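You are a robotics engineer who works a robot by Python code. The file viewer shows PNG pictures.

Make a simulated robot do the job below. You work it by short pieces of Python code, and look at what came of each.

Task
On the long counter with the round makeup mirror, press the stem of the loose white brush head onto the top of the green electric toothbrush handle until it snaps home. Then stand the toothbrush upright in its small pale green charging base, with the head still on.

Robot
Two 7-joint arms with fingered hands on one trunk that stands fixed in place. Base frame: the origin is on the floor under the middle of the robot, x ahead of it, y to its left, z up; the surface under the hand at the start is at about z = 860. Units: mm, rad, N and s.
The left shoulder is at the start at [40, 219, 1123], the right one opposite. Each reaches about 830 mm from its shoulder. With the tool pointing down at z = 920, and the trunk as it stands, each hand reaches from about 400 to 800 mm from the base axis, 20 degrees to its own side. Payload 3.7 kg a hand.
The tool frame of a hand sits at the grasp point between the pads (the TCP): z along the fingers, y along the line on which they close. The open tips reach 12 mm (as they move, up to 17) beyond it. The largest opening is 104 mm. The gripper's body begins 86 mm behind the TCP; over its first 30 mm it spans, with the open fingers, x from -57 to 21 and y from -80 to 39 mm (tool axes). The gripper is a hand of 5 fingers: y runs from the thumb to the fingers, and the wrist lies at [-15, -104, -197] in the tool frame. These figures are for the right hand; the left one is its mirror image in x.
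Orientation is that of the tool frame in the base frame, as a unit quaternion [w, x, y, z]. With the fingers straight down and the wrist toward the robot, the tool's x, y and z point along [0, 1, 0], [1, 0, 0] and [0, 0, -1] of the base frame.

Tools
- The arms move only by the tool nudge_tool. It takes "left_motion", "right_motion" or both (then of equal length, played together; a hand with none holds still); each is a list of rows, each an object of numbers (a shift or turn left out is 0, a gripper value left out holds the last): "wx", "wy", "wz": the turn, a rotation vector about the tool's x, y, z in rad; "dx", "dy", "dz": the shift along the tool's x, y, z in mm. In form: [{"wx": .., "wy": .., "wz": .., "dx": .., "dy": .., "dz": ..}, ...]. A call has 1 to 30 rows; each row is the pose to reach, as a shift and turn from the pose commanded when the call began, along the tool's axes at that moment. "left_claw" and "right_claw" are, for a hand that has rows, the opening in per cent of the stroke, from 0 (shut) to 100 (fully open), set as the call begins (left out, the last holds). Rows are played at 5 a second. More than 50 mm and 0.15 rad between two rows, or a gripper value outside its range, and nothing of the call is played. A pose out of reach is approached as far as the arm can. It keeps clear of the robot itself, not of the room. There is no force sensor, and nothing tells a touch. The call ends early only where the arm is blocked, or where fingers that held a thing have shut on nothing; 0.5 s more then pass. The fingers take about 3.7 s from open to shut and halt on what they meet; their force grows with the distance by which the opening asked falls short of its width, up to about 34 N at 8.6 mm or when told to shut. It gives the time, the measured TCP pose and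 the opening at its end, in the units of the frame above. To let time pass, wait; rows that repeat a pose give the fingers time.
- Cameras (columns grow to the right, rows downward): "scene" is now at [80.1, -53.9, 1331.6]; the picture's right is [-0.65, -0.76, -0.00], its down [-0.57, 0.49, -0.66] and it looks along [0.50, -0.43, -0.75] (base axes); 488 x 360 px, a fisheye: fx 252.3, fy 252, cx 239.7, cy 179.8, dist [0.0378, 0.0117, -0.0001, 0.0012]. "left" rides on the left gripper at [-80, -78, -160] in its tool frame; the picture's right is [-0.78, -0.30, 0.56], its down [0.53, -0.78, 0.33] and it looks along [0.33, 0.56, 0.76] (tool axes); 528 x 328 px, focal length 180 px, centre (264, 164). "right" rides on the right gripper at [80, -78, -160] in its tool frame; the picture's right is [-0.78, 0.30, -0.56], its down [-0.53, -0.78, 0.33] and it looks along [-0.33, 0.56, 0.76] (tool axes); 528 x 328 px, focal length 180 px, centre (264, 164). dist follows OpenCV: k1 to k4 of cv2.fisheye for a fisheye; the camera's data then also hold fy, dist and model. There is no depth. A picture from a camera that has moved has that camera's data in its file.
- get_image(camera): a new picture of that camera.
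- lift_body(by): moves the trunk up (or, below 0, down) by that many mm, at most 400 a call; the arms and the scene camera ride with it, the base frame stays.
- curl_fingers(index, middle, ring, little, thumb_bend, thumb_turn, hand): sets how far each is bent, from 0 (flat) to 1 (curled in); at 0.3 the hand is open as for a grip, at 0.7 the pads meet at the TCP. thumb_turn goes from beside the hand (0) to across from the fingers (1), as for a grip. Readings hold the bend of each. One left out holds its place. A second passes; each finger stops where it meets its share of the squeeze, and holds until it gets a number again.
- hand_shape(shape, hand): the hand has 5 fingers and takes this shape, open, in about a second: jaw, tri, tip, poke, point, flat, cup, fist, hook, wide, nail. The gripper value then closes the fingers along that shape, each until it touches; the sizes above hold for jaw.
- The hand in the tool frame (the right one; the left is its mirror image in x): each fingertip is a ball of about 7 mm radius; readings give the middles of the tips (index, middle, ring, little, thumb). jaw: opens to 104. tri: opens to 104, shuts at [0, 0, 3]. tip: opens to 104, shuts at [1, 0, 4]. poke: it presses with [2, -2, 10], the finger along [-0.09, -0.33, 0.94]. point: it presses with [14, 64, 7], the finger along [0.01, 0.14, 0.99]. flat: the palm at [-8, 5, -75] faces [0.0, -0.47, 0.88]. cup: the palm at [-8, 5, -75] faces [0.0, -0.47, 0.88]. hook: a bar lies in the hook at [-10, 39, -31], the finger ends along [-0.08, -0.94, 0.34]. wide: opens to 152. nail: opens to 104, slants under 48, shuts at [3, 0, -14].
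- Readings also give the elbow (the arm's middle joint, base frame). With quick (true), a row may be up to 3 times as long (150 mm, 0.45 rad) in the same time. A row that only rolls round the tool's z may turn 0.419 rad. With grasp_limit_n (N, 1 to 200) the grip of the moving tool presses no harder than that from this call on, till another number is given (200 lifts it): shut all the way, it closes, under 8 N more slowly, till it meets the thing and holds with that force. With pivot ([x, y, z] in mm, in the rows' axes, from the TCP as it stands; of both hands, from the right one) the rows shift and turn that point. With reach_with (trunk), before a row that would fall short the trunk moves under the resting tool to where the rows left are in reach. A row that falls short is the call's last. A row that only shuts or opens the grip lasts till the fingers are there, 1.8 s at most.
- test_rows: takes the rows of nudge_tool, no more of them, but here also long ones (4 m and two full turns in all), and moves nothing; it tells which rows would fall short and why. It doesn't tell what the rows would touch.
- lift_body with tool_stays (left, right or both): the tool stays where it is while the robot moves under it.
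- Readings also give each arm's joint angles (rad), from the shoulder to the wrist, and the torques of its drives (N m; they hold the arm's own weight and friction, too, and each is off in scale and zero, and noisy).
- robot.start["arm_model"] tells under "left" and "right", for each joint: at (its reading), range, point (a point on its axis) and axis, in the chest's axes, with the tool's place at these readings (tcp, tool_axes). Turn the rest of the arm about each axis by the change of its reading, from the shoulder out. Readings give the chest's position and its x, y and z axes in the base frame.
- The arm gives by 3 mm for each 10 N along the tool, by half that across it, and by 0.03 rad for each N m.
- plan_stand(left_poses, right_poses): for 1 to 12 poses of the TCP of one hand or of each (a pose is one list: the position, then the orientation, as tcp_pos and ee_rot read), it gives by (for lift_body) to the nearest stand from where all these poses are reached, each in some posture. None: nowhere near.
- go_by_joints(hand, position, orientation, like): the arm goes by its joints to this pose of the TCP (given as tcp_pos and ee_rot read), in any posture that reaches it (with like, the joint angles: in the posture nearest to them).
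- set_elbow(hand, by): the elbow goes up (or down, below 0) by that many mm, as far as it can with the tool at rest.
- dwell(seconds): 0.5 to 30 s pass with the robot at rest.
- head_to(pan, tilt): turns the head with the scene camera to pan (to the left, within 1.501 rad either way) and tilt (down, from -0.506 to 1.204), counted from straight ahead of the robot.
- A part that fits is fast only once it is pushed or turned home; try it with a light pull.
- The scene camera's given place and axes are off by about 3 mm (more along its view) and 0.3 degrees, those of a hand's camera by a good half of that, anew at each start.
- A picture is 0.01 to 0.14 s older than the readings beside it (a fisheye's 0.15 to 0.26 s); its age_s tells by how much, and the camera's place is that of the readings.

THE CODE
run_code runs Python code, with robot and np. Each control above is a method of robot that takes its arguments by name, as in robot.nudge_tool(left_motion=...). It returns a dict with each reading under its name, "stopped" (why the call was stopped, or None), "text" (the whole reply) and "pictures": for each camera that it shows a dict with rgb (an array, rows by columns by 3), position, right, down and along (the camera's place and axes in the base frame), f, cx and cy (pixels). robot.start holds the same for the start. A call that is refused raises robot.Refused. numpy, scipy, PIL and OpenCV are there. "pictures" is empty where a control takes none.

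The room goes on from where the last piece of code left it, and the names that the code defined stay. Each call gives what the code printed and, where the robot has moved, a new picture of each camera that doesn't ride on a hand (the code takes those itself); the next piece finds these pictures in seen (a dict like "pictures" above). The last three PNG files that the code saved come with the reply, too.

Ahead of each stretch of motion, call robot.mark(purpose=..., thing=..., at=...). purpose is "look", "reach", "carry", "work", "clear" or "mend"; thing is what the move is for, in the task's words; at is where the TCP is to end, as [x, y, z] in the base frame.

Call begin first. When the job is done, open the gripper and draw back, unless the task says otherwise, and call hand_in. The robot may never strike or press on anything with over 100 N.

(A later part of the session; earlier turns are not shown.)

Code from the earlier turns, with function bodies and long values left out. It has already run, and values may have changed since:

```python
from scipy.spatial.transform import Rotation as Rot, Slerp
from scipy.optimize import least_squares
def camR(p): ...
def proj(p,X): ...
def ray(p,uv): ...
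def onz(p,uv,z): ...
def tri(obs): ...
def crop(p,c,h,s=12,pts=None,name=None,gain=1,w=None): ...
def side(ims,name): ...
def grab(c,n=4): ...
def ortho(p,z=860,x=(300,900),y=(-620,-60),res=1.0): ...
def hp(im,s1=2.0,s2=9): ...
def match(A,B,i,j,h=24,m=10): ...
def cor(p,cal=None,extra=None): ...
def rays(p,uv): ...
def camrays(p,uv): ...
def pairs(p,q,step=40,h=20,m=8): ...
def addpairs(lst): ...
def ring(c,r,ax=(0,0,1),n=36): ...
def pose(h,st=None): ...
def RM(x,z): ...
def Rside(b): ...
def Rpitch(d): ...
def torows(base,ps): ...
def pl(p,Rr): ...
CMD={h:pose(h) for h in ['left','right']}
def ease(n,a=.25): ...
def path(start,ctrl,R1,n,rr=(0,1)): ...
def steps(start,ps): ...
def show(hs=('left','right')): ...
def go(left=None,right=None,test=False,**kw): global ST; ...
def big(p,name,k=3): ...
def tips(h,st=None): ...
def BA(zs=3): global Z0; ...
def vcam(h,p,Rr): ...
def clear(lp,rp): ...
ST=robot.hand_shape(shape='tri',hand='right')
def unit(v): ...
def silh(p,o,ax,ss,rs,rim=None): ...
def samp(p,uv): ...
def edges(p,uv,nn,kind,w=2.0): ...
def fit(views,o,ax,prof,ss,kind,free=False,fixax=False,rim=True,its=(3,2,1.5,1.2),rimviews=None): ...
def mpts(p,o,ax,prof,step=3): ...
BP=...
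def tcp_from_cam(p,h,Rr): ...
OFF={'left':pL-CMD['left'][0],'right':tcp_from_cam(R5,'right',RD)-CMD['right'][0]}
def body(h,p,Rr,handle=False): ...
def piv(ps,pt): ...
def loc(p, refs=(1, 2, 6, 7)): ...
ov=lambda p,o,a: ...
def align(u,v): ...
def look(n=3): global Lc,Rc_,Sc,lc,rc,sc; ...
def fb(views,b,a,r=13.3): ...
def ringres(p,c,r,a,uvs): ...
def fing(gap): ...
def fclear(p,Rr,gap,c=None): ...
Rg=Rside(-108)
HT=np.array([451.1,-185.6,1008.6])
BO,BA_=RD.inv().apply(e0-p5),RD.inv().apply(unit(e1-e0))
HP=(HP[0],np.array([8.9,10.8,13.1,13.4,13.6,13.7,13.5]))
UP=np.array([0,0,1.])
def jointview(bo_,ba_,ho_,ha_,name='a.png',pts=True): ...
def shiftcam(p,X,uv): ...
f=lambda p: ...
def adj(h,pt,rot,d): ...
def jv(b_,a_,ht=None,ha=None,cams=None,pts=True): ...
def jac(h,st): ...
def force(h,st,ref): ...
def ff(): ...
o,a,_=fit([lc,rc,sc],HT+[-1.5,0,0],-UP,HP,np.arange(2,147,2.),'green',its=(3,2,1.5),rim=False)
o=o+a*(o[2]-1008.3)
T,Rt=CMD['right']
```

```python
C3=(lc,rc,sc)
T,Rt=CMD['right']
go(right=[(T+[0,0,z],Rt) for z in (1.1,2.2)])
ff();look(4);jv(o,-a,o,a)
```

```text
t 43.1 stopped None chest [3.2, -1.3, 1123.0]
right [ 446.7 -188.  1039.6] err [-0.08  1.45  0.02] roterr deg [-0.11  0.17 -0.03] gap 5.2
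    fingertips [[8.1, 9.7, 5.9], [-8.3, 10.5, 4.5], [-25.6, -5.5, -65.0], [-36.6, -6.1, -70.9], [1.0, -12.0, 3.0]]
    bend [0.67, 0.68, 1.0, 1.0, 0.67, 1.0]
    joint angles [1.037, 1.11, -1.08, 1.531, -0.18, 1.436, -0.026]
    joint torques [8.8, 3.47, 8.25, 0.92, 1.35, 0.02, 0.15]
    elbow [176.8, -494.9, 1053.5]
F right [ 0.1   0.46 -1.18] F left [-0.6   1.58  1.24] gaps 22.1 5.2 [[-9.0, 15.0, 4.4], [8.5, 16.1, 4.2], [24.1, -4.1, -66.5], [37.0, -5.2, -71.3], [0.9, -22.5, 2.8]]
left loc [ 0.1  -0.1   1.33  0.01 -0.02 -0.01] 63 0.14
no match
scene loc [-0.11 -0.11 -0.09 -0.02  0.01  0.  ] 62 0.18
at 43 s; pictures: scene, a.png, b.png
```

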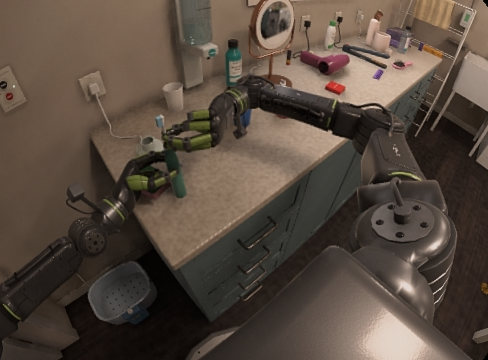

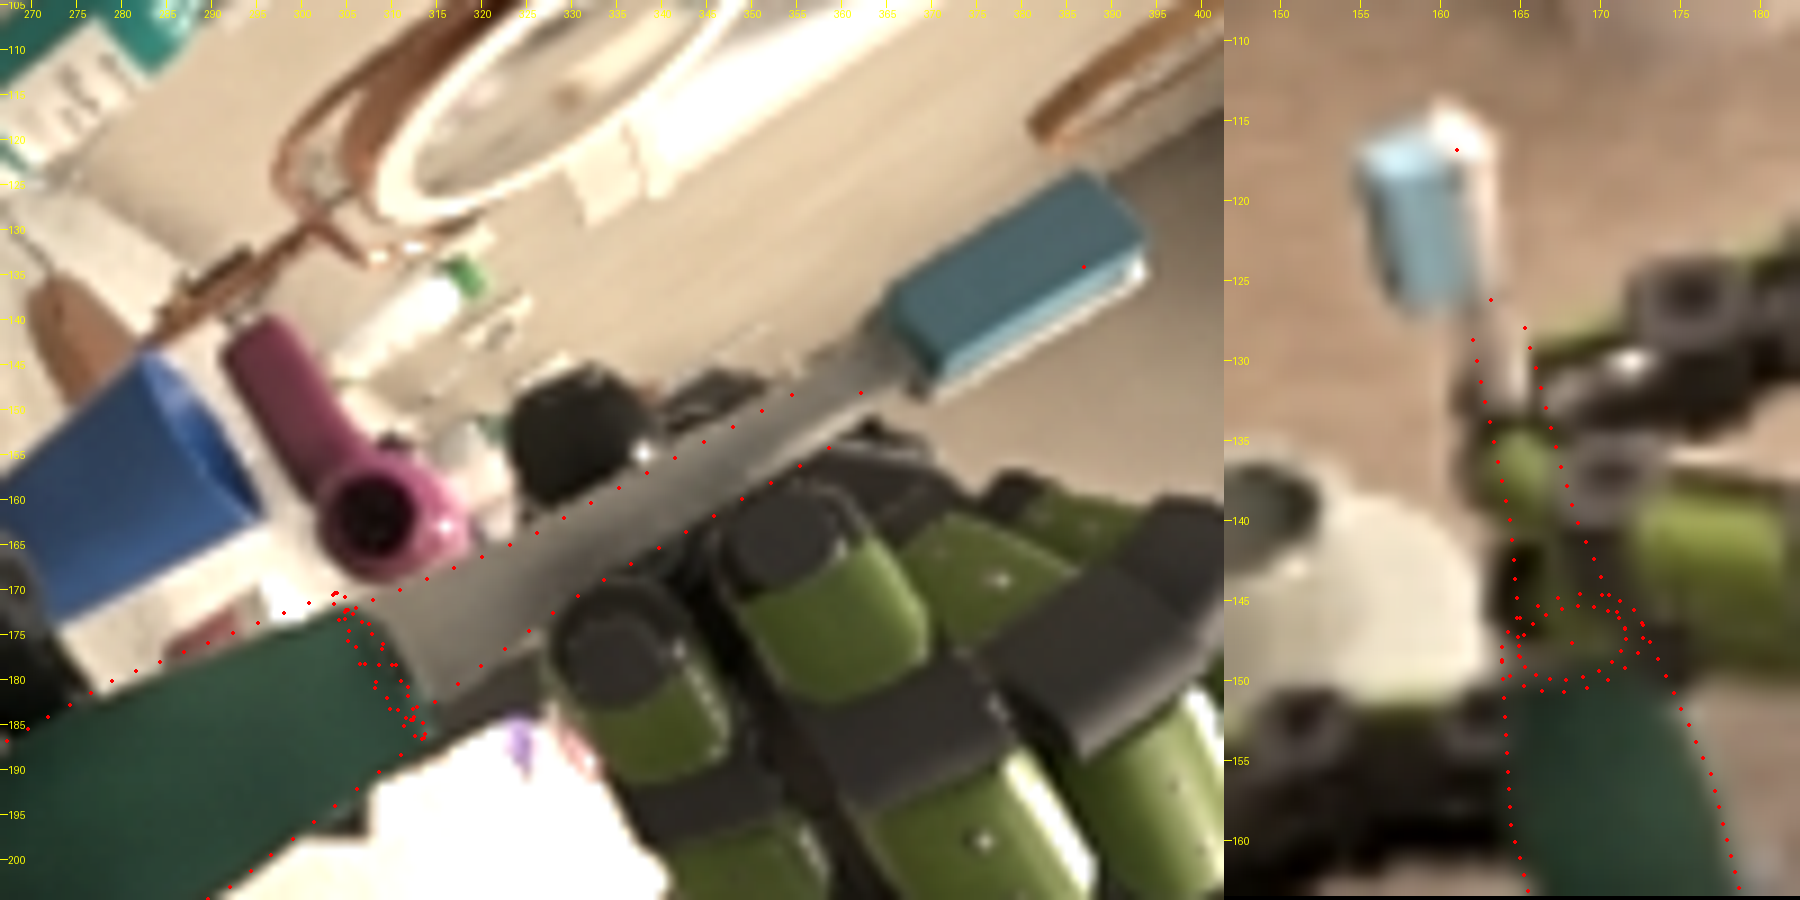

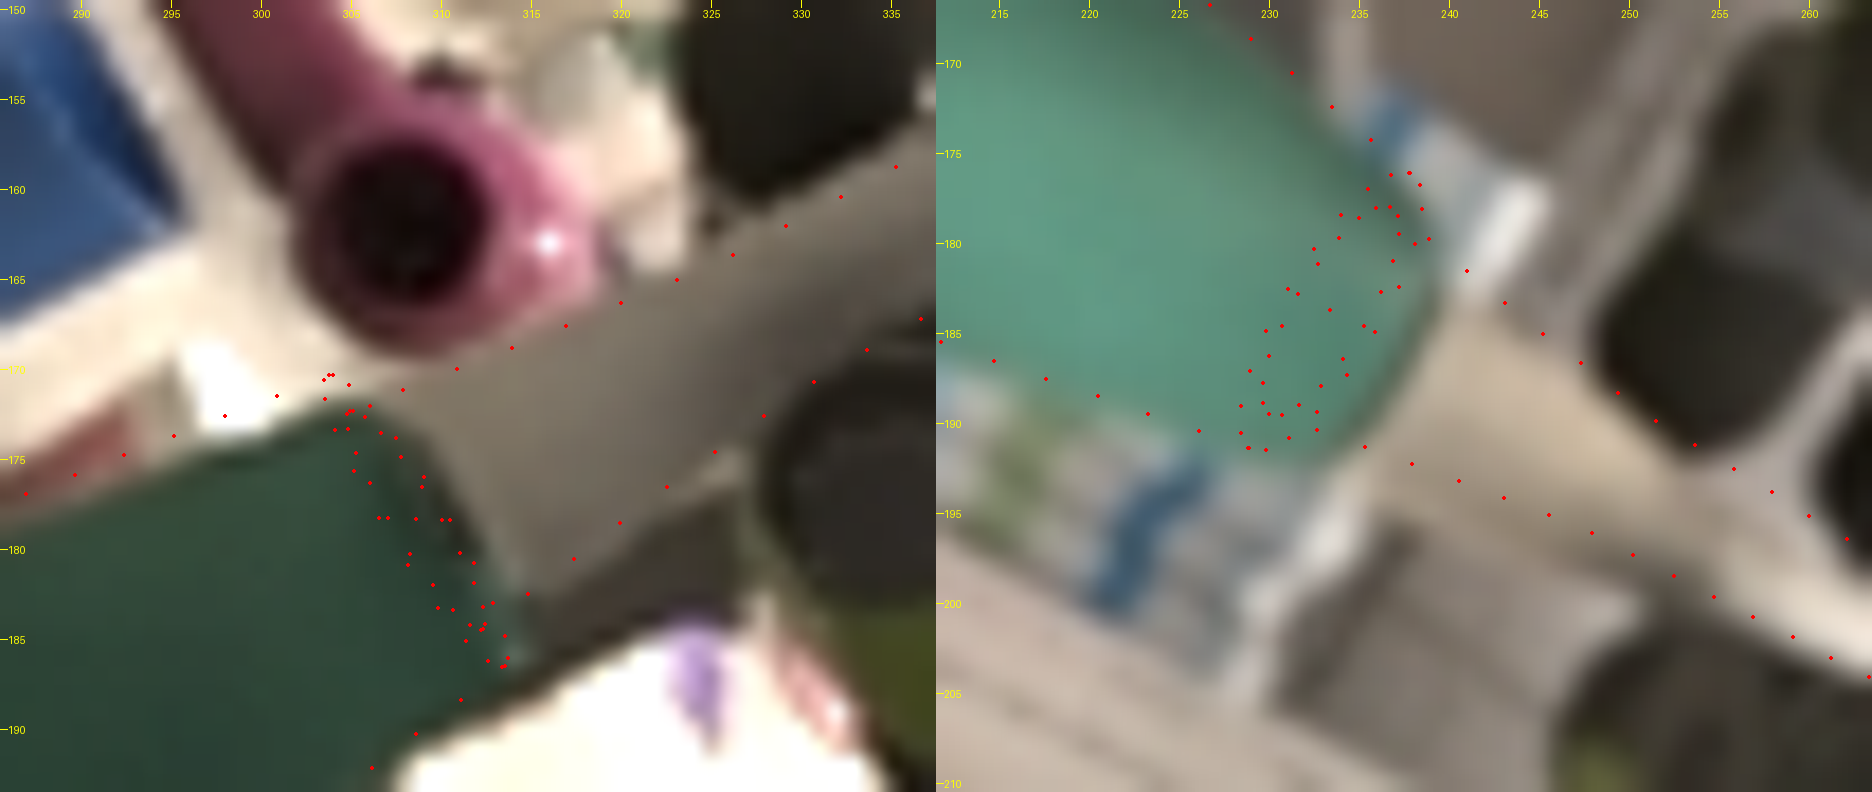

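```python
def rz(d): return Rot.from_rotvec([0,0,np.radians(d)])
HTn=np.array([449.0,-185.4,1008.4])
def orbit(h,P0,P1,ang,n,dz=0,start=None):
    p,Rr=start or CMD[h]; return [(np.array(P0)+(np.array(P1)-P0)*t+rz(ang*t).apply(p-P0)+[0,0,dz*min(1,4*t)],rz(ang*t)*Rr) for t in ease(n)]
for P in [(449,-185.4),(445,-160),(480,-230),(530,-240)]:
  for beta in (-55,-45,-35,-25):
    P1=np.r_[P,1008.4]
    tl=robot.test_rows(left_motion=torows(CMD['left'],orbit('left',HTn,P1,beta+114,10,5)))['text'].split('\n')[0]
    tr=robot.test_rows(right_motion=torows(CMD['right'],orbit('right',HTn,P1,beta-66,10,5)))['text'].split('\n')[0]
    print(P,beta,'| L:',tl[:170],'| R:',tr[:200])
```

```text
(449, -185.4) -55 | L: every row is in reach | R: right hand would fall short: row 6, 7, 8, 9, 10 (row 6: joint 4 at its end (1 is at the shoulder); short by 2.0 mm and 0.157 rad; another posture of the arm reaches the last pose; with reach_with the 
(449, -185.4) -45 | L: every row is in reach | R: right hand would fall short: row 7, 8, 9, 10 (row 7: joint 4 at its end (1 is at the shoulder); short by 3.0 mm and 0.279 rad; another posture of the arm reaches the last pose; with reach_with the rob
(449, -185.4) -35 | L: every row is in reach | R: right hand would fall short: row 7, 8, 9, 10 (row 7: joint 4 at its end (1 is at the shoulder); short by 2.0 mm and 0.157 rad; the last pose is in reach with the trunk moved by 50.0 mm; with reach_wit
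(449, -185.4) -25 | L: left hand would fall short: row 9, 10 (row 9: the arm would meet the robot's body; short by 0.0 mm and 0.052 rad; no clear posture reaches the last pose from here; it doe | R: right hand would fall short: row 8, 9, 10 (row 8: joint 4 at its end (1 is at the shoulder); short by 2.0 mm and 0.227 rad; the last pose is in reach with the trunk moved by 100.0 mm; with reach_with 
(445, -160) -55 | L: every row is in reach | R: right hand would fall short: row 6, 7, 8, 9, 10 (row 6: joint 4 at its end (1 is at the shoulder); short by 4.0 mm and 0.192 rad; another posture of the arm reaches the last pose; with reach_with the 
(445, -160) -45 | L: every row is in reach | R: right hand would fall short: row 6, 7, 8, 9, 10 (row 6: joint 4 at its end (1 is at the shoulder); short by 2.0 mm and 0.087 rad; another posture of the arm reaches the last pose; with reach_with the 
(445, -160) -35 | L: every row is in reach | R: right hand would fall short: row 7, 8, 9, 10 (row 7: joint 4 at its end (1 is at the shoulder); short by 4.0 mm and 0.209 rad; the last pose is in reach with the trunk moved by 50.0 mm; with reach_wit
(445, -160) -25 | L: every row is in reach | R: right hand would fall short: row 7, 8, 9, 10 (row 7: joint 4 at its end (1 is at the shoulder); short by 2.0 mm and 0.087 rad; the last pose is in reach with the trunk moved by 100.0 mm; with reach_wi
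(480, -230) -55 | L: every row is in reach | R: right hand would fall short: row 7, 8, 9, 10 (row 7: joint 4, 7 at its end (1 is at the shoulder); short by 4.0 mm and 0.227 rad; another posture of the arm reaches the last pose; with reach_with the 
(480, -230) -45 | L: every row is in reach | R: right hand would fall short: row 7, 8, 9, 10 (row 7: joint 4, 7 at its end (1 is at the shoulder); short by 1.0 mm and 0.07 rad; another posture of the arm reaches the last pose; with reach_with the r
(480, -230) -35 | L: every row is in reach | R: right hand would fall short: row 8, 9, 10 (row 8: joint 4, 7 at its end (1 is at the shoulder); short by 2.0 mm and 0.105 rad; another posture of the arm reaches the last pose; with reach_with the rob
(480, -230) -25 | L: left hand would fall short: row 9, 10 (row 9: the arm would meet the robot's body; short by 6.0 mm and 0.175 rad; no clear posture reaches the last pose from here; with r | R: right hand would fall short: row 10 (row 10: joint 4, 7 at its end (1 is at the shoulder); short by 2.0 mm and 0.052 rad; the last pose is in reach with the trunk moved by 50.0 mm; with reach_with the
(530, -240) -55 | L: every row is in reach | R: every row is in reach
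(530, -240) -45 | L: every row is in reach | R: every row is in reach
(530, -240) -35 | L: left hand would fall short: row 9, 10 (row 9: the arm would meet the robot's body; short by 4.0 mm and 0.052 rad; no clear posture reaches the last pose from here; it doe | R: every row is in reach
(530, -240) -25 | L: left hand would fall short: row 8, 9, 10 (row 8: the arm would meet the robot's body; short by 3.0 mm and 0.052 rad; no clear posture reaches the last pose from here; wit | R: every row is in reach
at 43 s; pictures: scene
```

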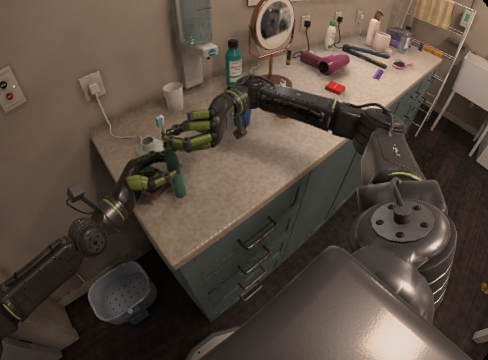

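```python
ss=np.arange(4,145,2.)
o1,a1,_=fit([lc,sc],o,a,HP,ss,'green',its=(3,2,1.5),rim=False)
o1=o1+a1*(o1[2]-1008.4)
# right camera: slide it so that the handle's outline fits
def camfit(p,o,a):
    q=dict(p)
    for w in (3,2,1.5):
        uv,nn=silh(q,o,a,ss,np.interp(ss,*HP),HP[1][0]);e,ok=edges(q,uv,nn,'green',w)
        def f(x):
            q['position']=p['position']+x;uv,nn=silh(q,o,a,ss,np.interp(ss,*HP),HP[1][0]);return np.r_[((uv-e)*nn).sum(1)[ok],x*.7]
        x=least_squares(f,np.zeros(3),loss='soft_l1',f_scale=.3).x;q['position']=p['position']+x
    print('cam shift',x,ok.sum());return q
r_=camfit(rc,o1,a1)
def dirv(d,a): return unit(np.cross(a,np.cross([np.cos(np.radians(d)),np.sin(np.radians(d)),0],a)))
def btn(o,a,d): e=dirv(d,a);return np.vstack([ring(o+53.5*a+18.5*e,6.2,e,20),o+83*a+14*e,o+95*a+14*e])
def bris(b,ax,d):
    e=dirv(d,ax);w=np.cross(ax,e);return np.array([b+ax*s+e*f_+w*k for s in (53.5,72.5) for f_ in (1.5,9.5) for k in (-4.2,4.2)])
b1=o1+[1.6,1,3.0];ax1=unit([0,0,1])
side([crop(r_,(160,140),36,9,np.vstack([btn(o1,a1,-110),mpts(r_,o1,a1,HP)]),w=56,gain=1.3),crop(lc,(377,137),20,18,bris(b1,ax1,66),w=24,gain=1.4)],'a.png')
```

```text
fit o [ 447.97 -183.88 1008.28] ax [  3.36  -1.3  -99.93] r [ 8.9 10.8 13.1 13.4 13.6 13.7 13.5] n [55, 83] mad 0.25
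cam shift [-2.4   9.31  1.98] 117
at 43 s; pictures: a.png
```

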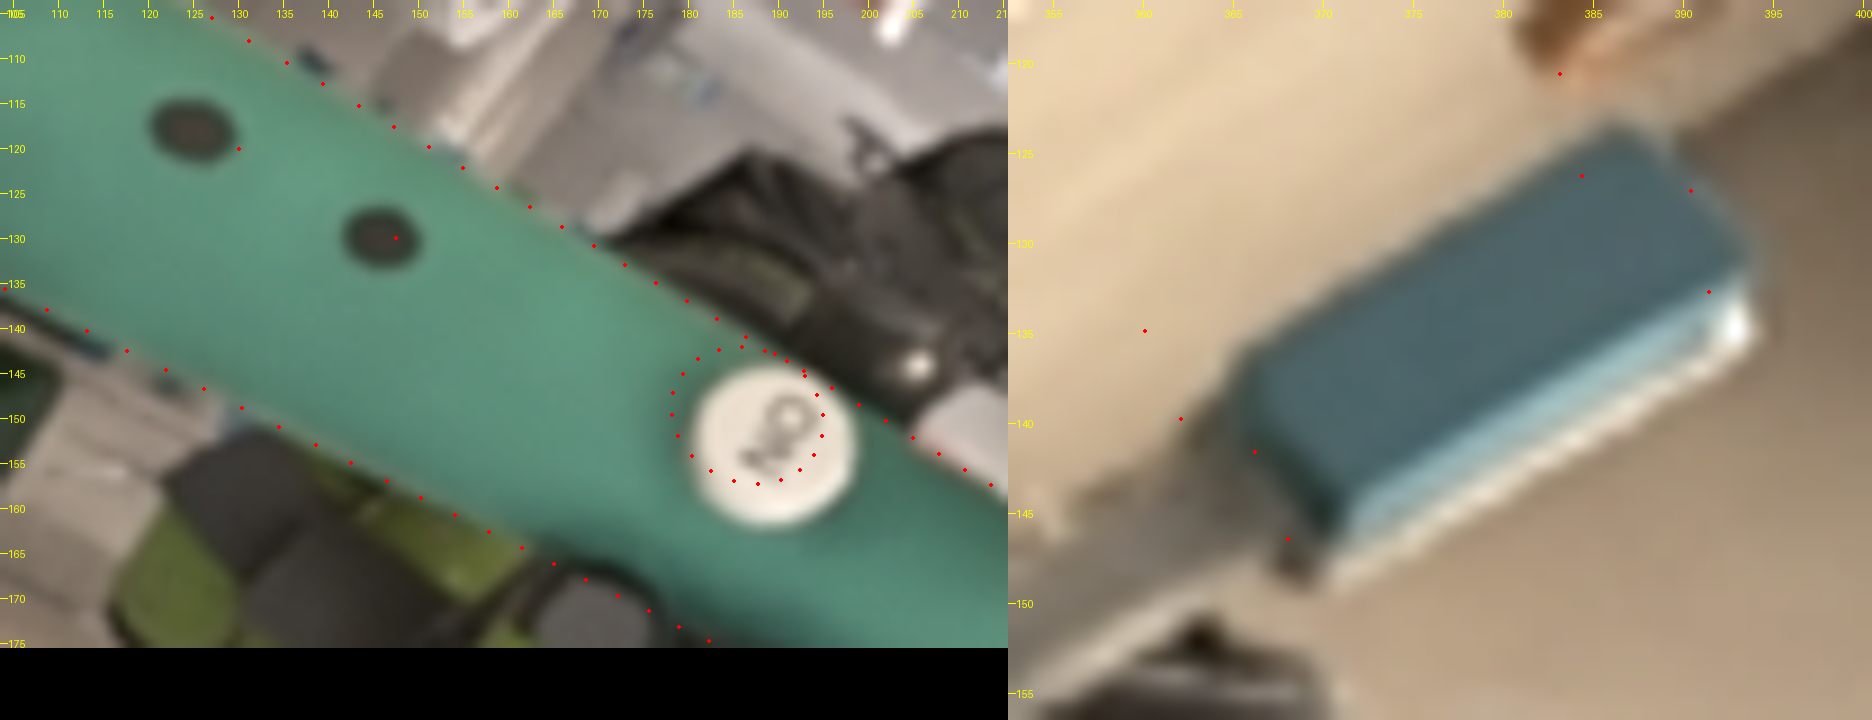

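```python
P1=np.array([530,-240,1008.4])
OFF['left']=np.array([-.4,2.3,1.4]);OFF['right']=np.array([-.5,1.7,0.])
pLt=CMD['left'][0]+OFF['left']
ah=unit([.028,-.005,-1]);oh=np.array([448.6,-184.8,1008.4])
HO,HA=Rg.inv().apply(oh-pLt),Rg.inv().apply(ah);HB=HO+148*HA;print(HO,HA)
RL2=rz(69)*align(ah,-UP)*Rg
b0=oh+148*ah;b1=np.r_[P1[:2],b0[2]-.2]
n=14
lp1=piv(path((b0,Rg),[b0+[0,-8,16],b0+[30,-55,16],b1+[-8,0,14],b1],RL2,n,rr=(.04,.97)),HB)
RR2=rz(-122)*CMD['right'][1];RRm=rz(-58)*CMD['right'][1]
c0=CMD['right'][0]
rp1=path(CMD['right'],[c0+[0,-10,50],c0+[30,-110,40],[520,-315,1066]],RRm,n,rr=(.05,1))
print(steps(CMD['left'],lp1),steps(CMD['right'],rp1),clear(lp1,rp1))
print('stem-top',[np.round((r[0]+r[1].apply(BO))-(l[0]+OFF['left']+l[1].apply(HO))) for l,r in zip(lp1,rp1)][:6])
print('foot',[np.round(l[0]+OFF['left']+l[1].apply(HB)) for l in lp1])
print('cup',[round(min(np.linalg.norm(q-np.array([554,-466,min(q[2],940)]))-rr-45 for q,rr in body('right',*x))) for x in rp1])
go(left=lp1,right=rp1,test=True)
lp2=orbit('left',P1,P1,-76,14,start=lp1[-1])
T2=P1+[0,0,12]-RR2.apply(BO)-OFF['right']
rp2=path(rp1[-1],[T2+[0,-10,20],T2],RR2,14)
print(steps(lp1[-1],lp2),clear(lp2,rp2))
go(left=lp1+lp2,right=rp1+rp2,test=True)
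```

```text
[-48.25  -5.88   3.92] [ 1.    0.03 -0.  ]
(np.float64(11.538015873743195), 0.11734778563615955) (np.float64(17.02599649383043), 0.0965399577860856) [18, 21, 26, 32, 36, 39, 43, 46, 49, 53, 57, 60, 59, 58]
stem-top [array([ 4., -2.,  6.]), array([ 4., -2.,  9.]), array([ 2., -3., 14.]), array([-0., -5., 19.]), array([ -3., -10.,  23.]), array([ -7., -16.,  26.])]
foot [array([ 453., -186.,  862.]), array([ 454., -189.,  864.]), array([ 456., -194.,  868.]), array([ 461., -201.,  871.]), array([ 468., -210.,  873.]), array([ 477., -218.,  874.]), array([ 486., -225.,  874.]), array([ 496., -231.,  873.]), array([ 506., -235.,  872.]), array([ 515., -238.,  870.]), array([ 522., -240.,  867.]), array([ 527., -240.,  864.]), array([ 529., -240.,  861.]), array([ 530., -240.,  860.])]
cup [55, 58, 66, 75, 83, 91, 99, 105, 109, 113, 115, 116, 116, 116]
every row is in reach
left fingertips at the last pose, as now bent (base frame): [[543.0, -225.0, 969.0], [543.0, -225.0, 951.0], [476.0, -196.0, 935.0], [471.0, -194.0, 923.0], [518.0, -253.0, 960.0]]
right fingertips at the last pose, as now bent (base frame): [[524.0, -303.0, 1057.0], [522.0, -303.0, 1074.0], [455.0, -328.0, 1087.0], [450.0, -330.0, 1099.0], [524.0, -325.0, 1065.0]]
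(np.float64(0.4300367604565781), 0.1201756026233687) [55, 51, 45, 41, 38, 38, 36, 34, 33, 31, 29, 27, 26, 25]
every row is in reach
left fingertips at the last pose, as now bent (base frame): [[545.0, -247.0, 969.0], [546.0, -248.0, 951.0], [557.0, -176.0, 935.0], [558.0, -171.0, 923.0], [512.0, -231.0, 960.0]]
right fingertips at the last pose, as now bent (base frame): [[542.0, -232.0, 1038.0], [541.0, -231.0, 1055.0], [489.0, -182.0, 1069.0], [485.0, -178.0, 1080.0], [523.0, -243.0, 1046.0]]
at 43 s; pictures: scene
```

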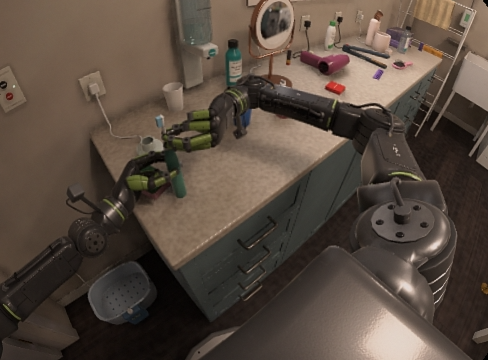

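```python
robot.mark(purpose='mend',thing='green electric toothbrush handle',at=lp1[-1][0].tolist())
go(left=lp1,right=rp1)
look(4)
pL=tcp_from_cam(Lc,'left',RL2);print(pL)
o,a=pL+RL2.apply(HO),RL2.apply(HA);print(o,a)
side([crop(lc,(275,200),50,7,ov(lc,P1,-UP),w=75,gain=1.3),crop(sc,proj(sc,P1-70*UP)[0],40,9,ov(sc,P1,-UP),gain=1.6,w=40)],'a.png')
crop(rc,(264,164),164,3,ov(rc,P1,-UP),w=264,name='b.png')
```

```text
t 46.2 stopped None chest [0.6, -3.4, 1122.8]
left [ 529.9 -234.1  959.3] err [-0.45  2.34  0.85] roterr deg [0.   0.08 0.  ] gap 22.4
    fingertips [[-9.0, 15.0, 4.4], [8.5, 16.1, 4.2], [24.1, -4.1, -66.5], [37.0, -5.2, -71.3], [-0.4, -23.1, 2.6]]
    bend [0.64, 0.63, 1.0, 1.0, 0.58, 1.0]
    joint angles [0.948, -0.309, -1.518, 1.246, 2.517, 1.494, -0.007]
    joint torques [15.83, -6.32, 4.84, 3.83, -1.4, -0.13, 0.0]
    elbow [279.7, 105.2, 950.9]
right [ 518.9 -313.3 1065.9] err [-1.1  1.7 -0.1] roterr deg [0.07 0.48 0.15] gap 4.9
    fingertips [[8.1, 9.7, 5.9], [-8.3, 10.5, 4.5], [-25.6, -5.5, -65.0], [-36.6, -6.1, -70.9], [1.0, -12.0, 3.0]]
    bend [0.67, 0.68, 1.0, 1.0, 0.67, 1.0]
    joint angles [0.848, 1.559, -1.016, 1.953, 0.384, 0.44, -0.489]
    joint torques [5.12, 5.82, 9.32, 0.71, 0.77, 0.49, 0.03]
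    elbow [63.3, -535.6, 1118.4]
left loc [ 0.78 -0.7  -0.42  0.01  0.    0.09] 49 0.18
right loc [-0.05 -1.26 -0.27  0.08 -0.06  0.08] 31 0.15
scene loc [-0.1   0.13  0.28  0.    0.02  0.02] 61 0.17
[ 529.72 -233.88  959.47]
[ 529.77 -239.74 1007.89] [ 0. -0. -1.]
at 46 s; pictures: scene, a.png, b.png
```

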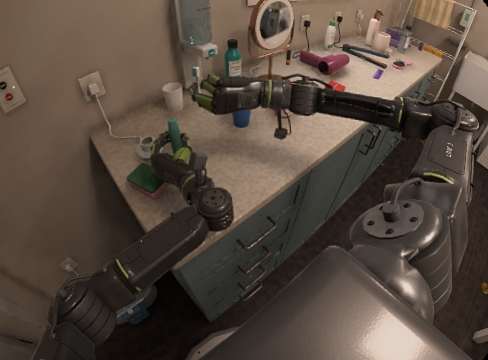

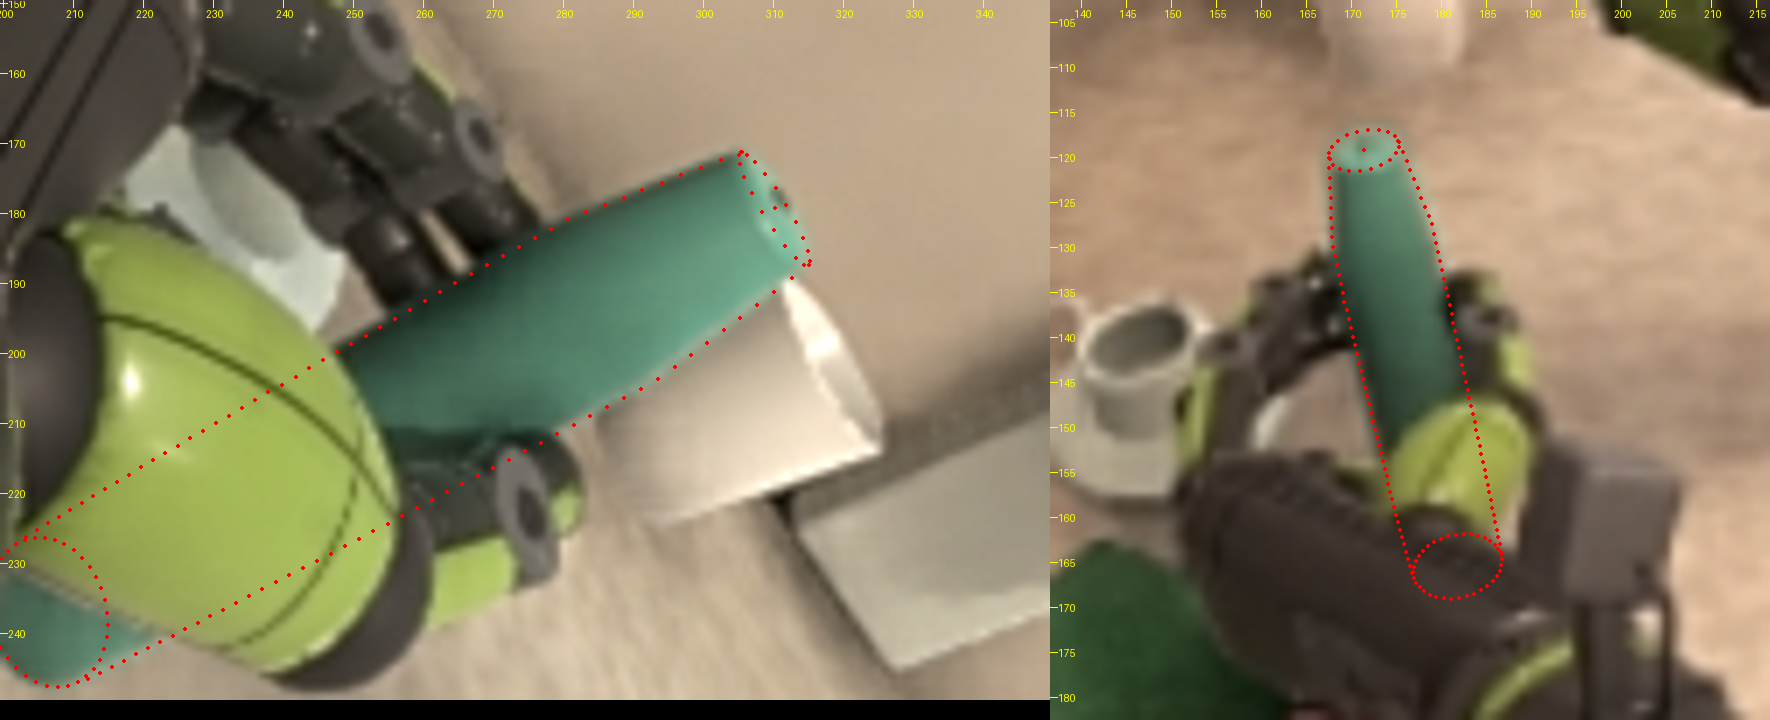

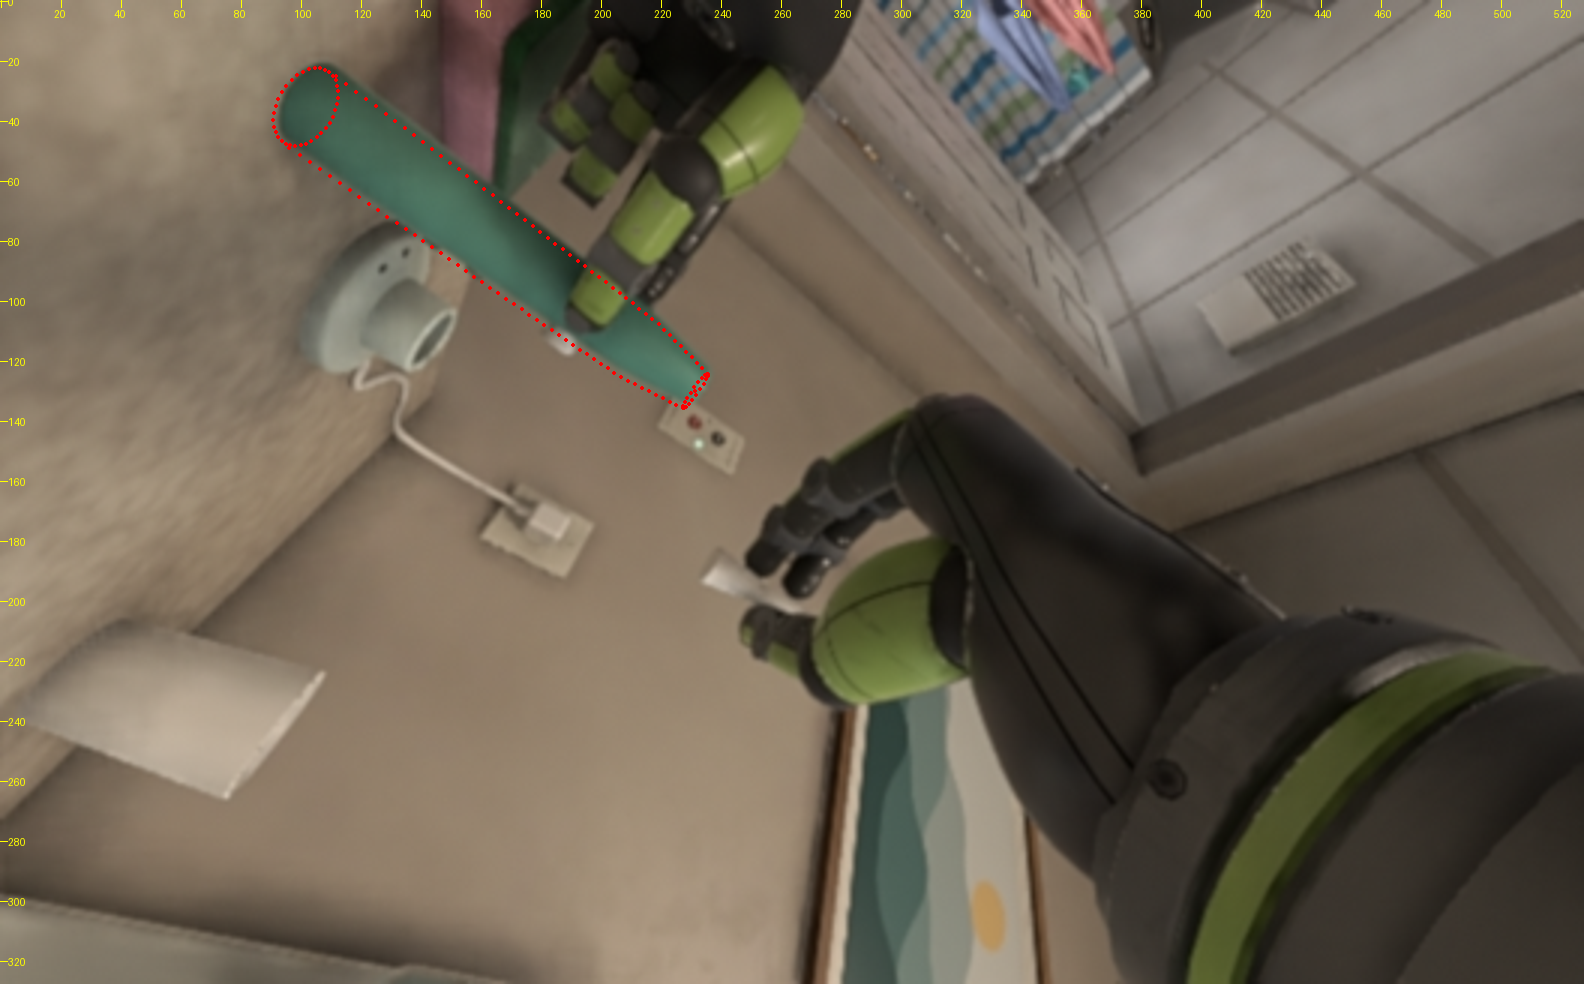

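```python
robot.mark(purpose='carry',thing='loose white brush head',at=T2.tolist())
lp=[CMD['left']]*2+lp2
rp=[CMD['right']]*2+rp2
go(left=lp,right=rp,left_claw=56)
look(5)
def jv(b_,a_,ht,ha,cams=None,pts=True,g=(1.3,1.4)):
    l_,r_,s_=cams or (lc,rc,sc)
    f=lambda p:np.vstack([mpts(p,b_,a_,BP),b_+np.outer([53,74],a_),mpts(p,ht,ha,HP)]) if pts else None
    side([crop(l_,(335,155),50,9,f(l_),w=72,gain=g[0]),crop(s_,proj(s_,ht+10*UP)[0],28,16,f(s_),w=18,gain=1.6)],'a.png')
    side([crop(l_,(314,172),22,18,f(l_),w=26,gain=g[0]),crop(r_,(236,188),22,18,f(r_),w=26,gain=g[1])],'b.png')
jv(P1+[0,0,12],UP,P1,-UP);big(Rc_,'c.png')
```

```text
t 51.7 stopped None chest [2.0, -1.6, 1123.3]
left [ 533.1 -236.   960.2] err [-0.44  3.47  1.75] roterr deg [-0.04  0.16  0.22] gap 58.3
    fingertips [[-9.4, 35.0, 3.7], [8.9, 37.3, 4.0], [25.2, -6.7, -56.6], [37.3, -8.2, -61.6], [0.0, -36.4, 3.5]]
    bend [0.47, 0.47, 0.95, 0.96, 0.49, 1.0]
    joint angles [0.988, -0.028, -1.079, 0.96, 2.33, -0.529, 0.086]
    joint torques [20.85, -2.77, 4.77, 5.0, 0.51, 0.24, -0.05]
    elbow [310.0, 191.5, 957.2]
right [ 531.2 -234.5 1046.7] err [ 0.07  0.62 -0.78] roterr deg [0.19 0.23 0.12] gap 4.9
    fingertips [[8.1, 9.7, 5.9], [-8.3, 10.5, 4.5], [-25.6, -5.5, -65.0], [-36.6, -6.1, -70.9], [1.0, -12.0, 3.0]]
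    bend [0.67, 0.68, 1.0, 1.0, 0.67, 1.0]
    joint angles [0.417, 0.201, -0.485, 2.199, -0.726, -1.257, -0.892]
    joint torques [7.8, 0.43, 2.68, 3.85, -0.79, 0.77, 0.1]
    elbow [181.3, -274.9, 844.4]
left loc [-0.56  0.22  0.85 -0.    0.04  0.02] 40 0.17
right loc [ 0.11 -0.38 -0.77  0.1  -0.02 -0.01] 21 0.17
scene loc [-0.48  0.56  0.79  0.01  0.04  0.  ] 77 0.16
at 52 s; pictures: scene, a.png, b.png, c.png
```

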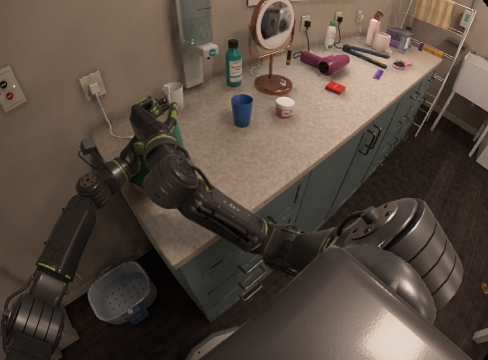

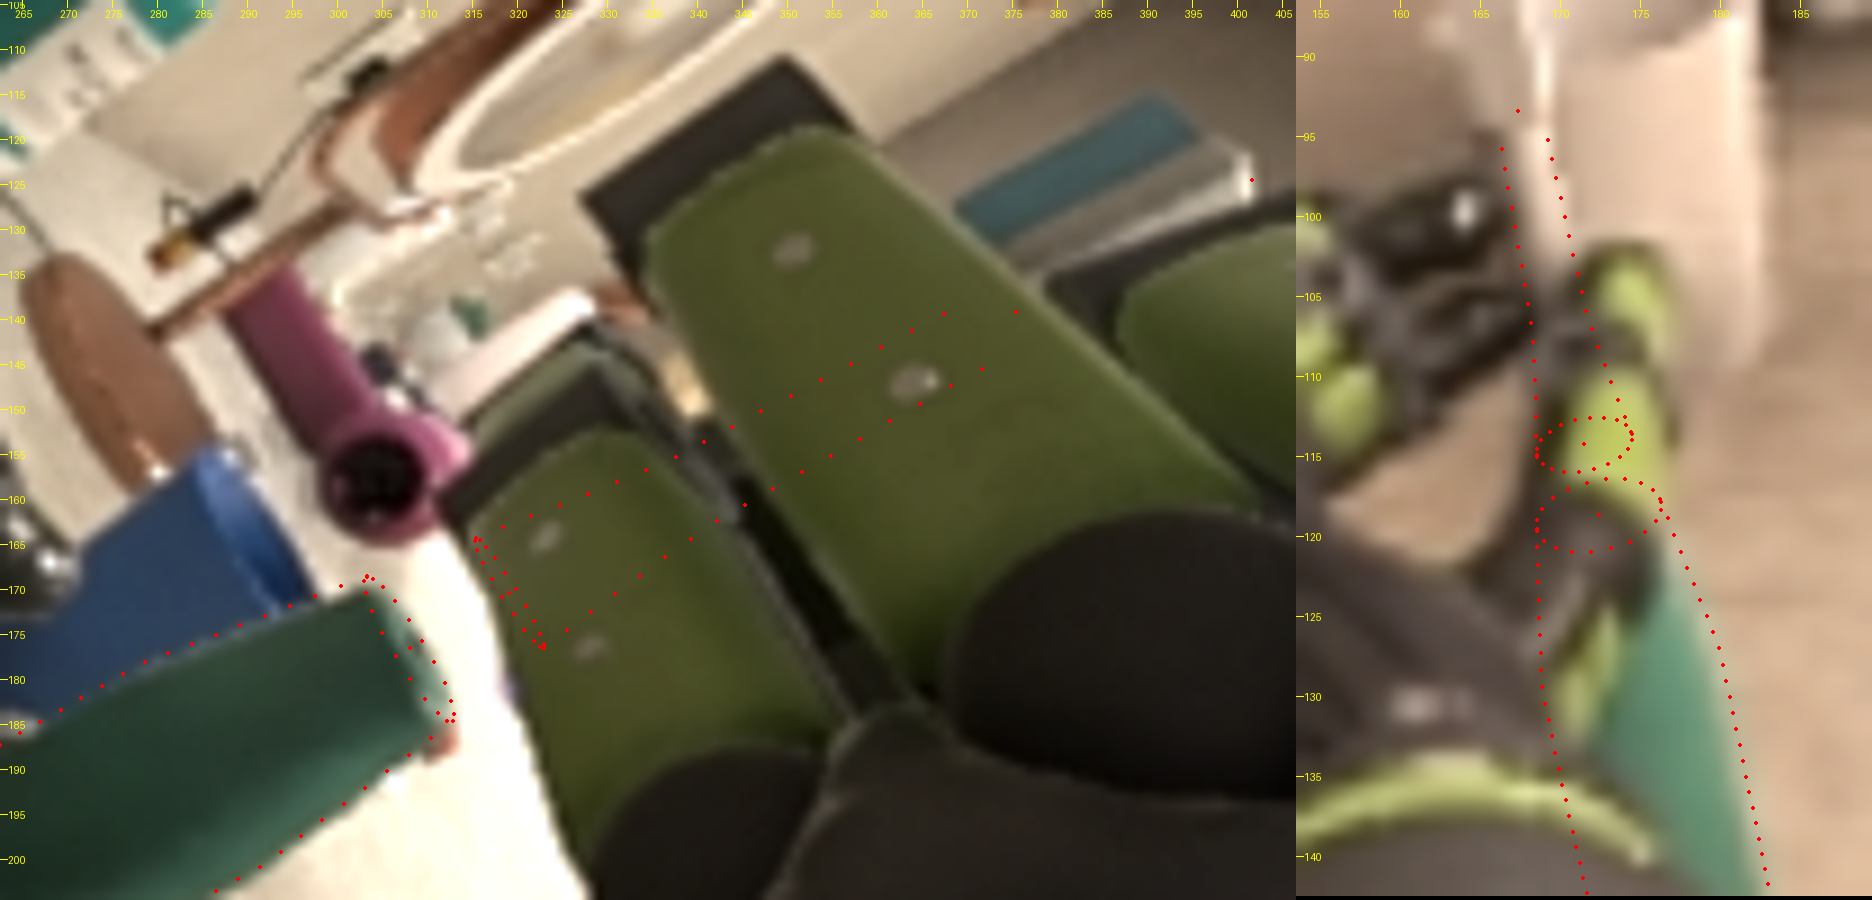

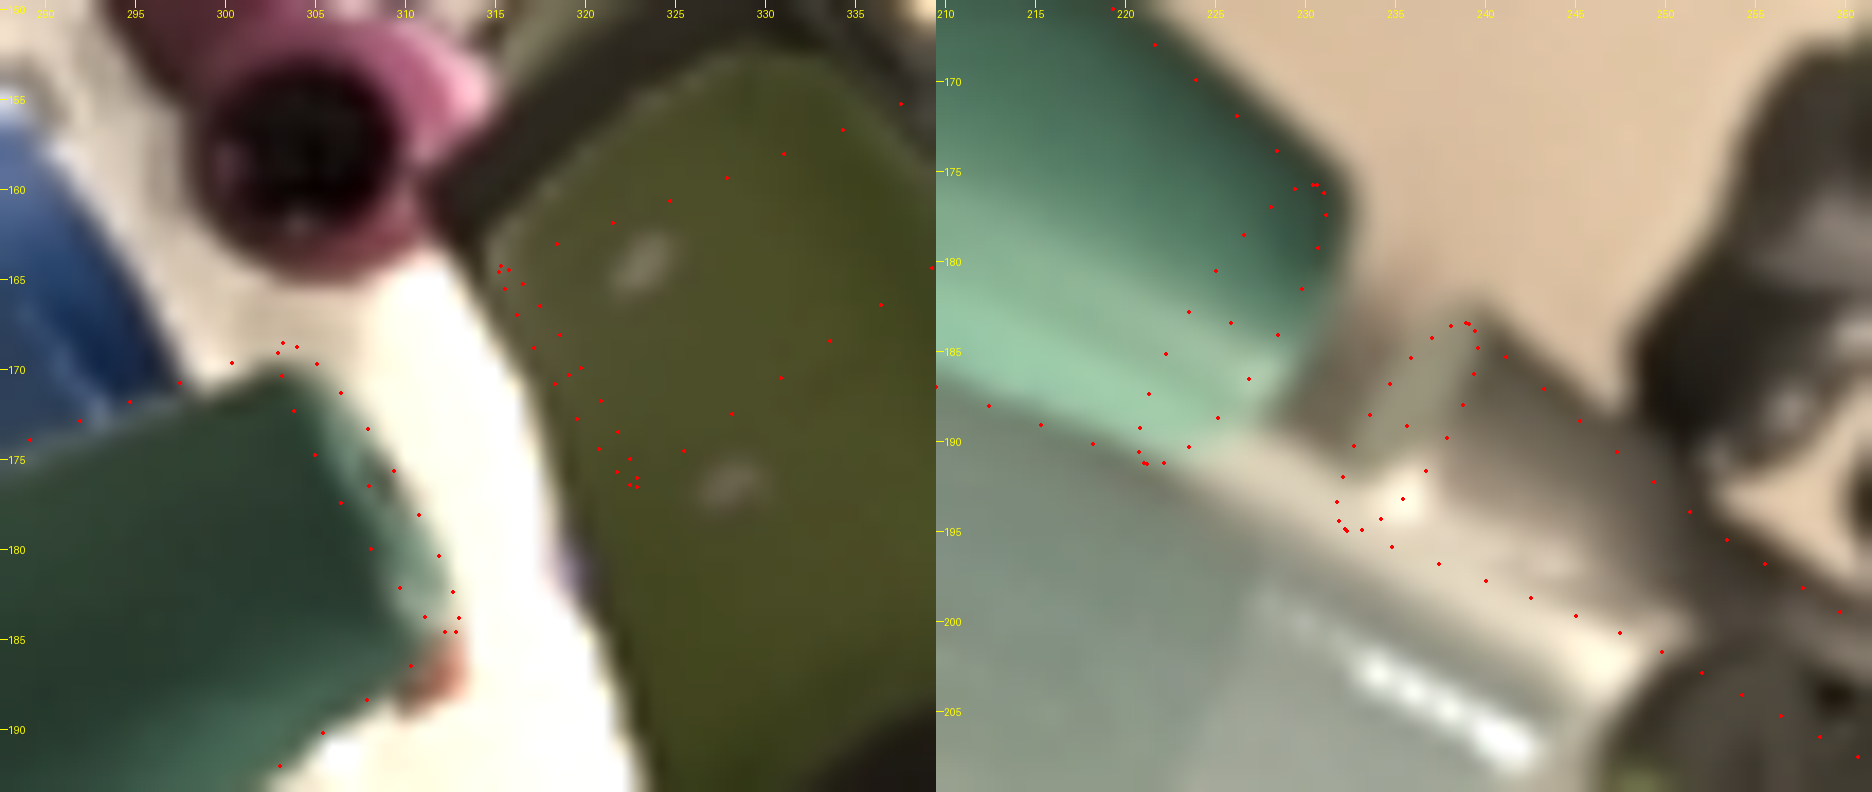

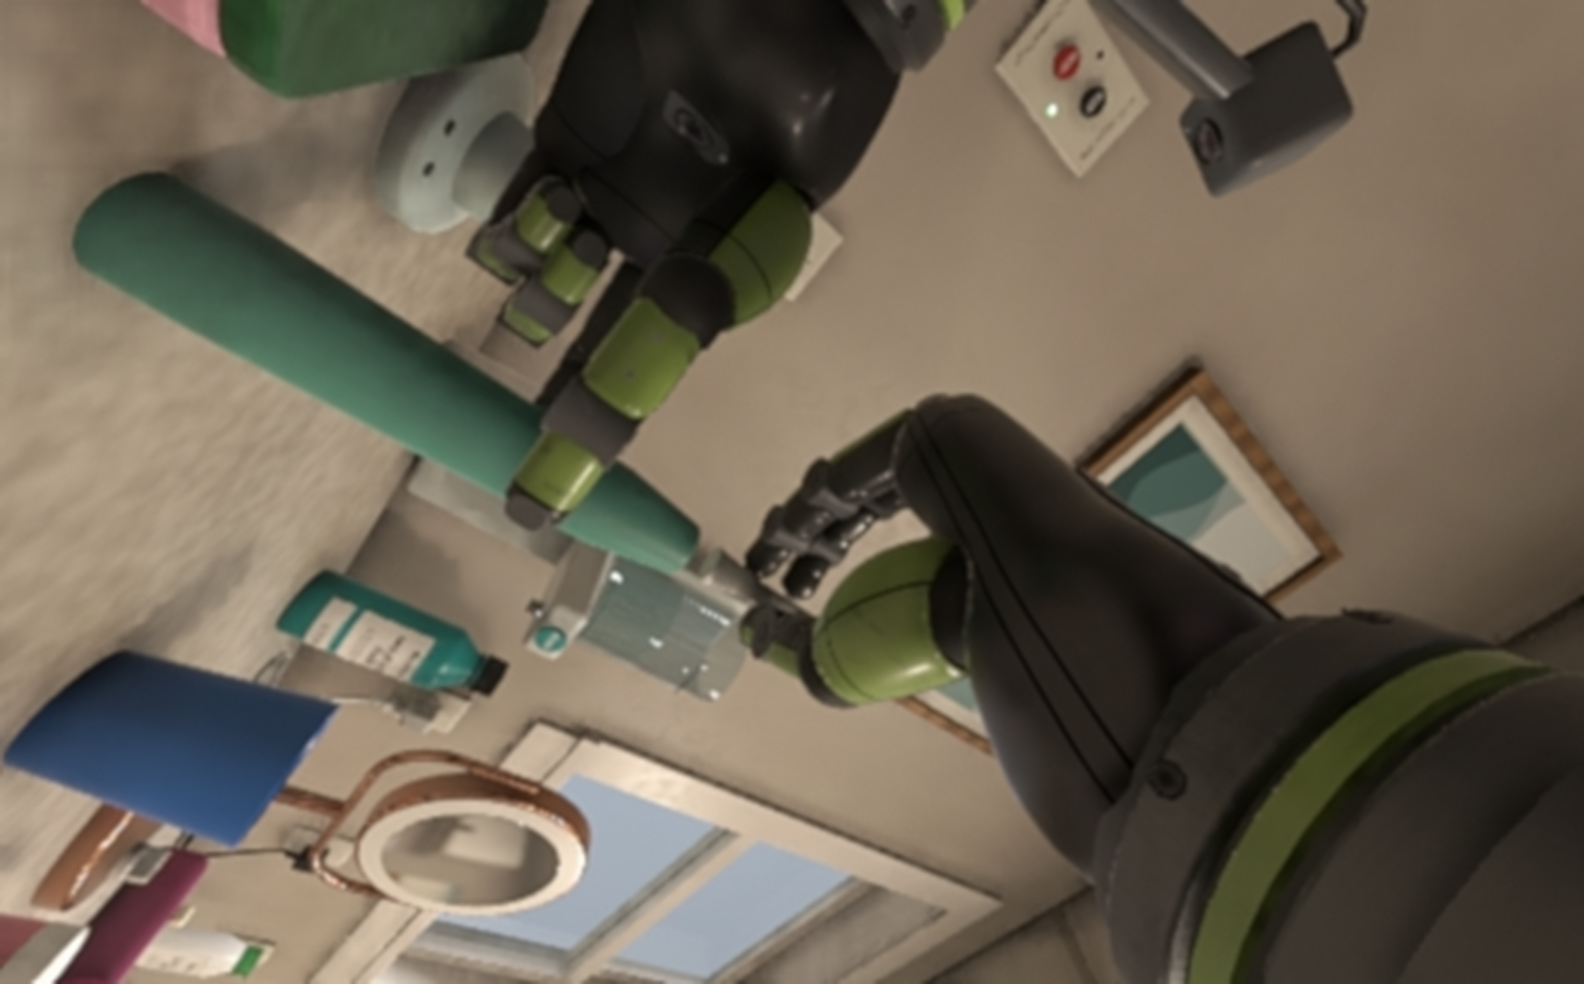

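```python
D0=(lc,rc,sc);TQ=[ST['right_joint torques']]
T,Rt=CMD['right']
robot.mark(purpose='look',thing='stem of the white brush head',at=(T+[0,0,18]).tolist())
go(right=path(CMD['right'],[T+[0,0,18]],Rt,3));TQ.append(ST['right_joint torques'])
look(6)
HT=P1+[-.8,0,0]
jv(P1+[0,0,29],UP,HT,-UP)
```

```text
t 52.6 stopped None chest [2.0, -1.7, 1123.0]
right [ 531.6 -233.5 1064.4] err [ 0.47  1.62 -1.08] roterr deg [0.26 0.19 0.2 ] gap 4.9
    fingertips [[8.1, 9.7, 5.9], [-8.3, 10.5, 4.5], [-25.6, -5.5, -65.0], [-36.6, -6.1, -70.9], [1.0, -12.0, 3.0]]
    bend [0.67, 0.68, 1.0, 1.0, 0.67, 1.0]
    joint angles [0.494, 0.241, -0.518, 2.215, -0.675, -1.339, -0.888]
    joint torques [8.59, -0.07, 2.99, 3.33, -1.01, 0.67, 0.04]
    elbow [200.9, -286.4, 859.1]
left loc [-0.44  0.24  0.79 -0.    0.02  0.01] 40 0.18
right loc [-0.4  -0.55 -0.89  0.07  0.01 -0.04] 29 0.14
scene loc [-0.35 -0.08  0.46 -0.01  0.03 -0.  ] 72 0.14
at 53 s; pictures: scene, a.png, b.png
```

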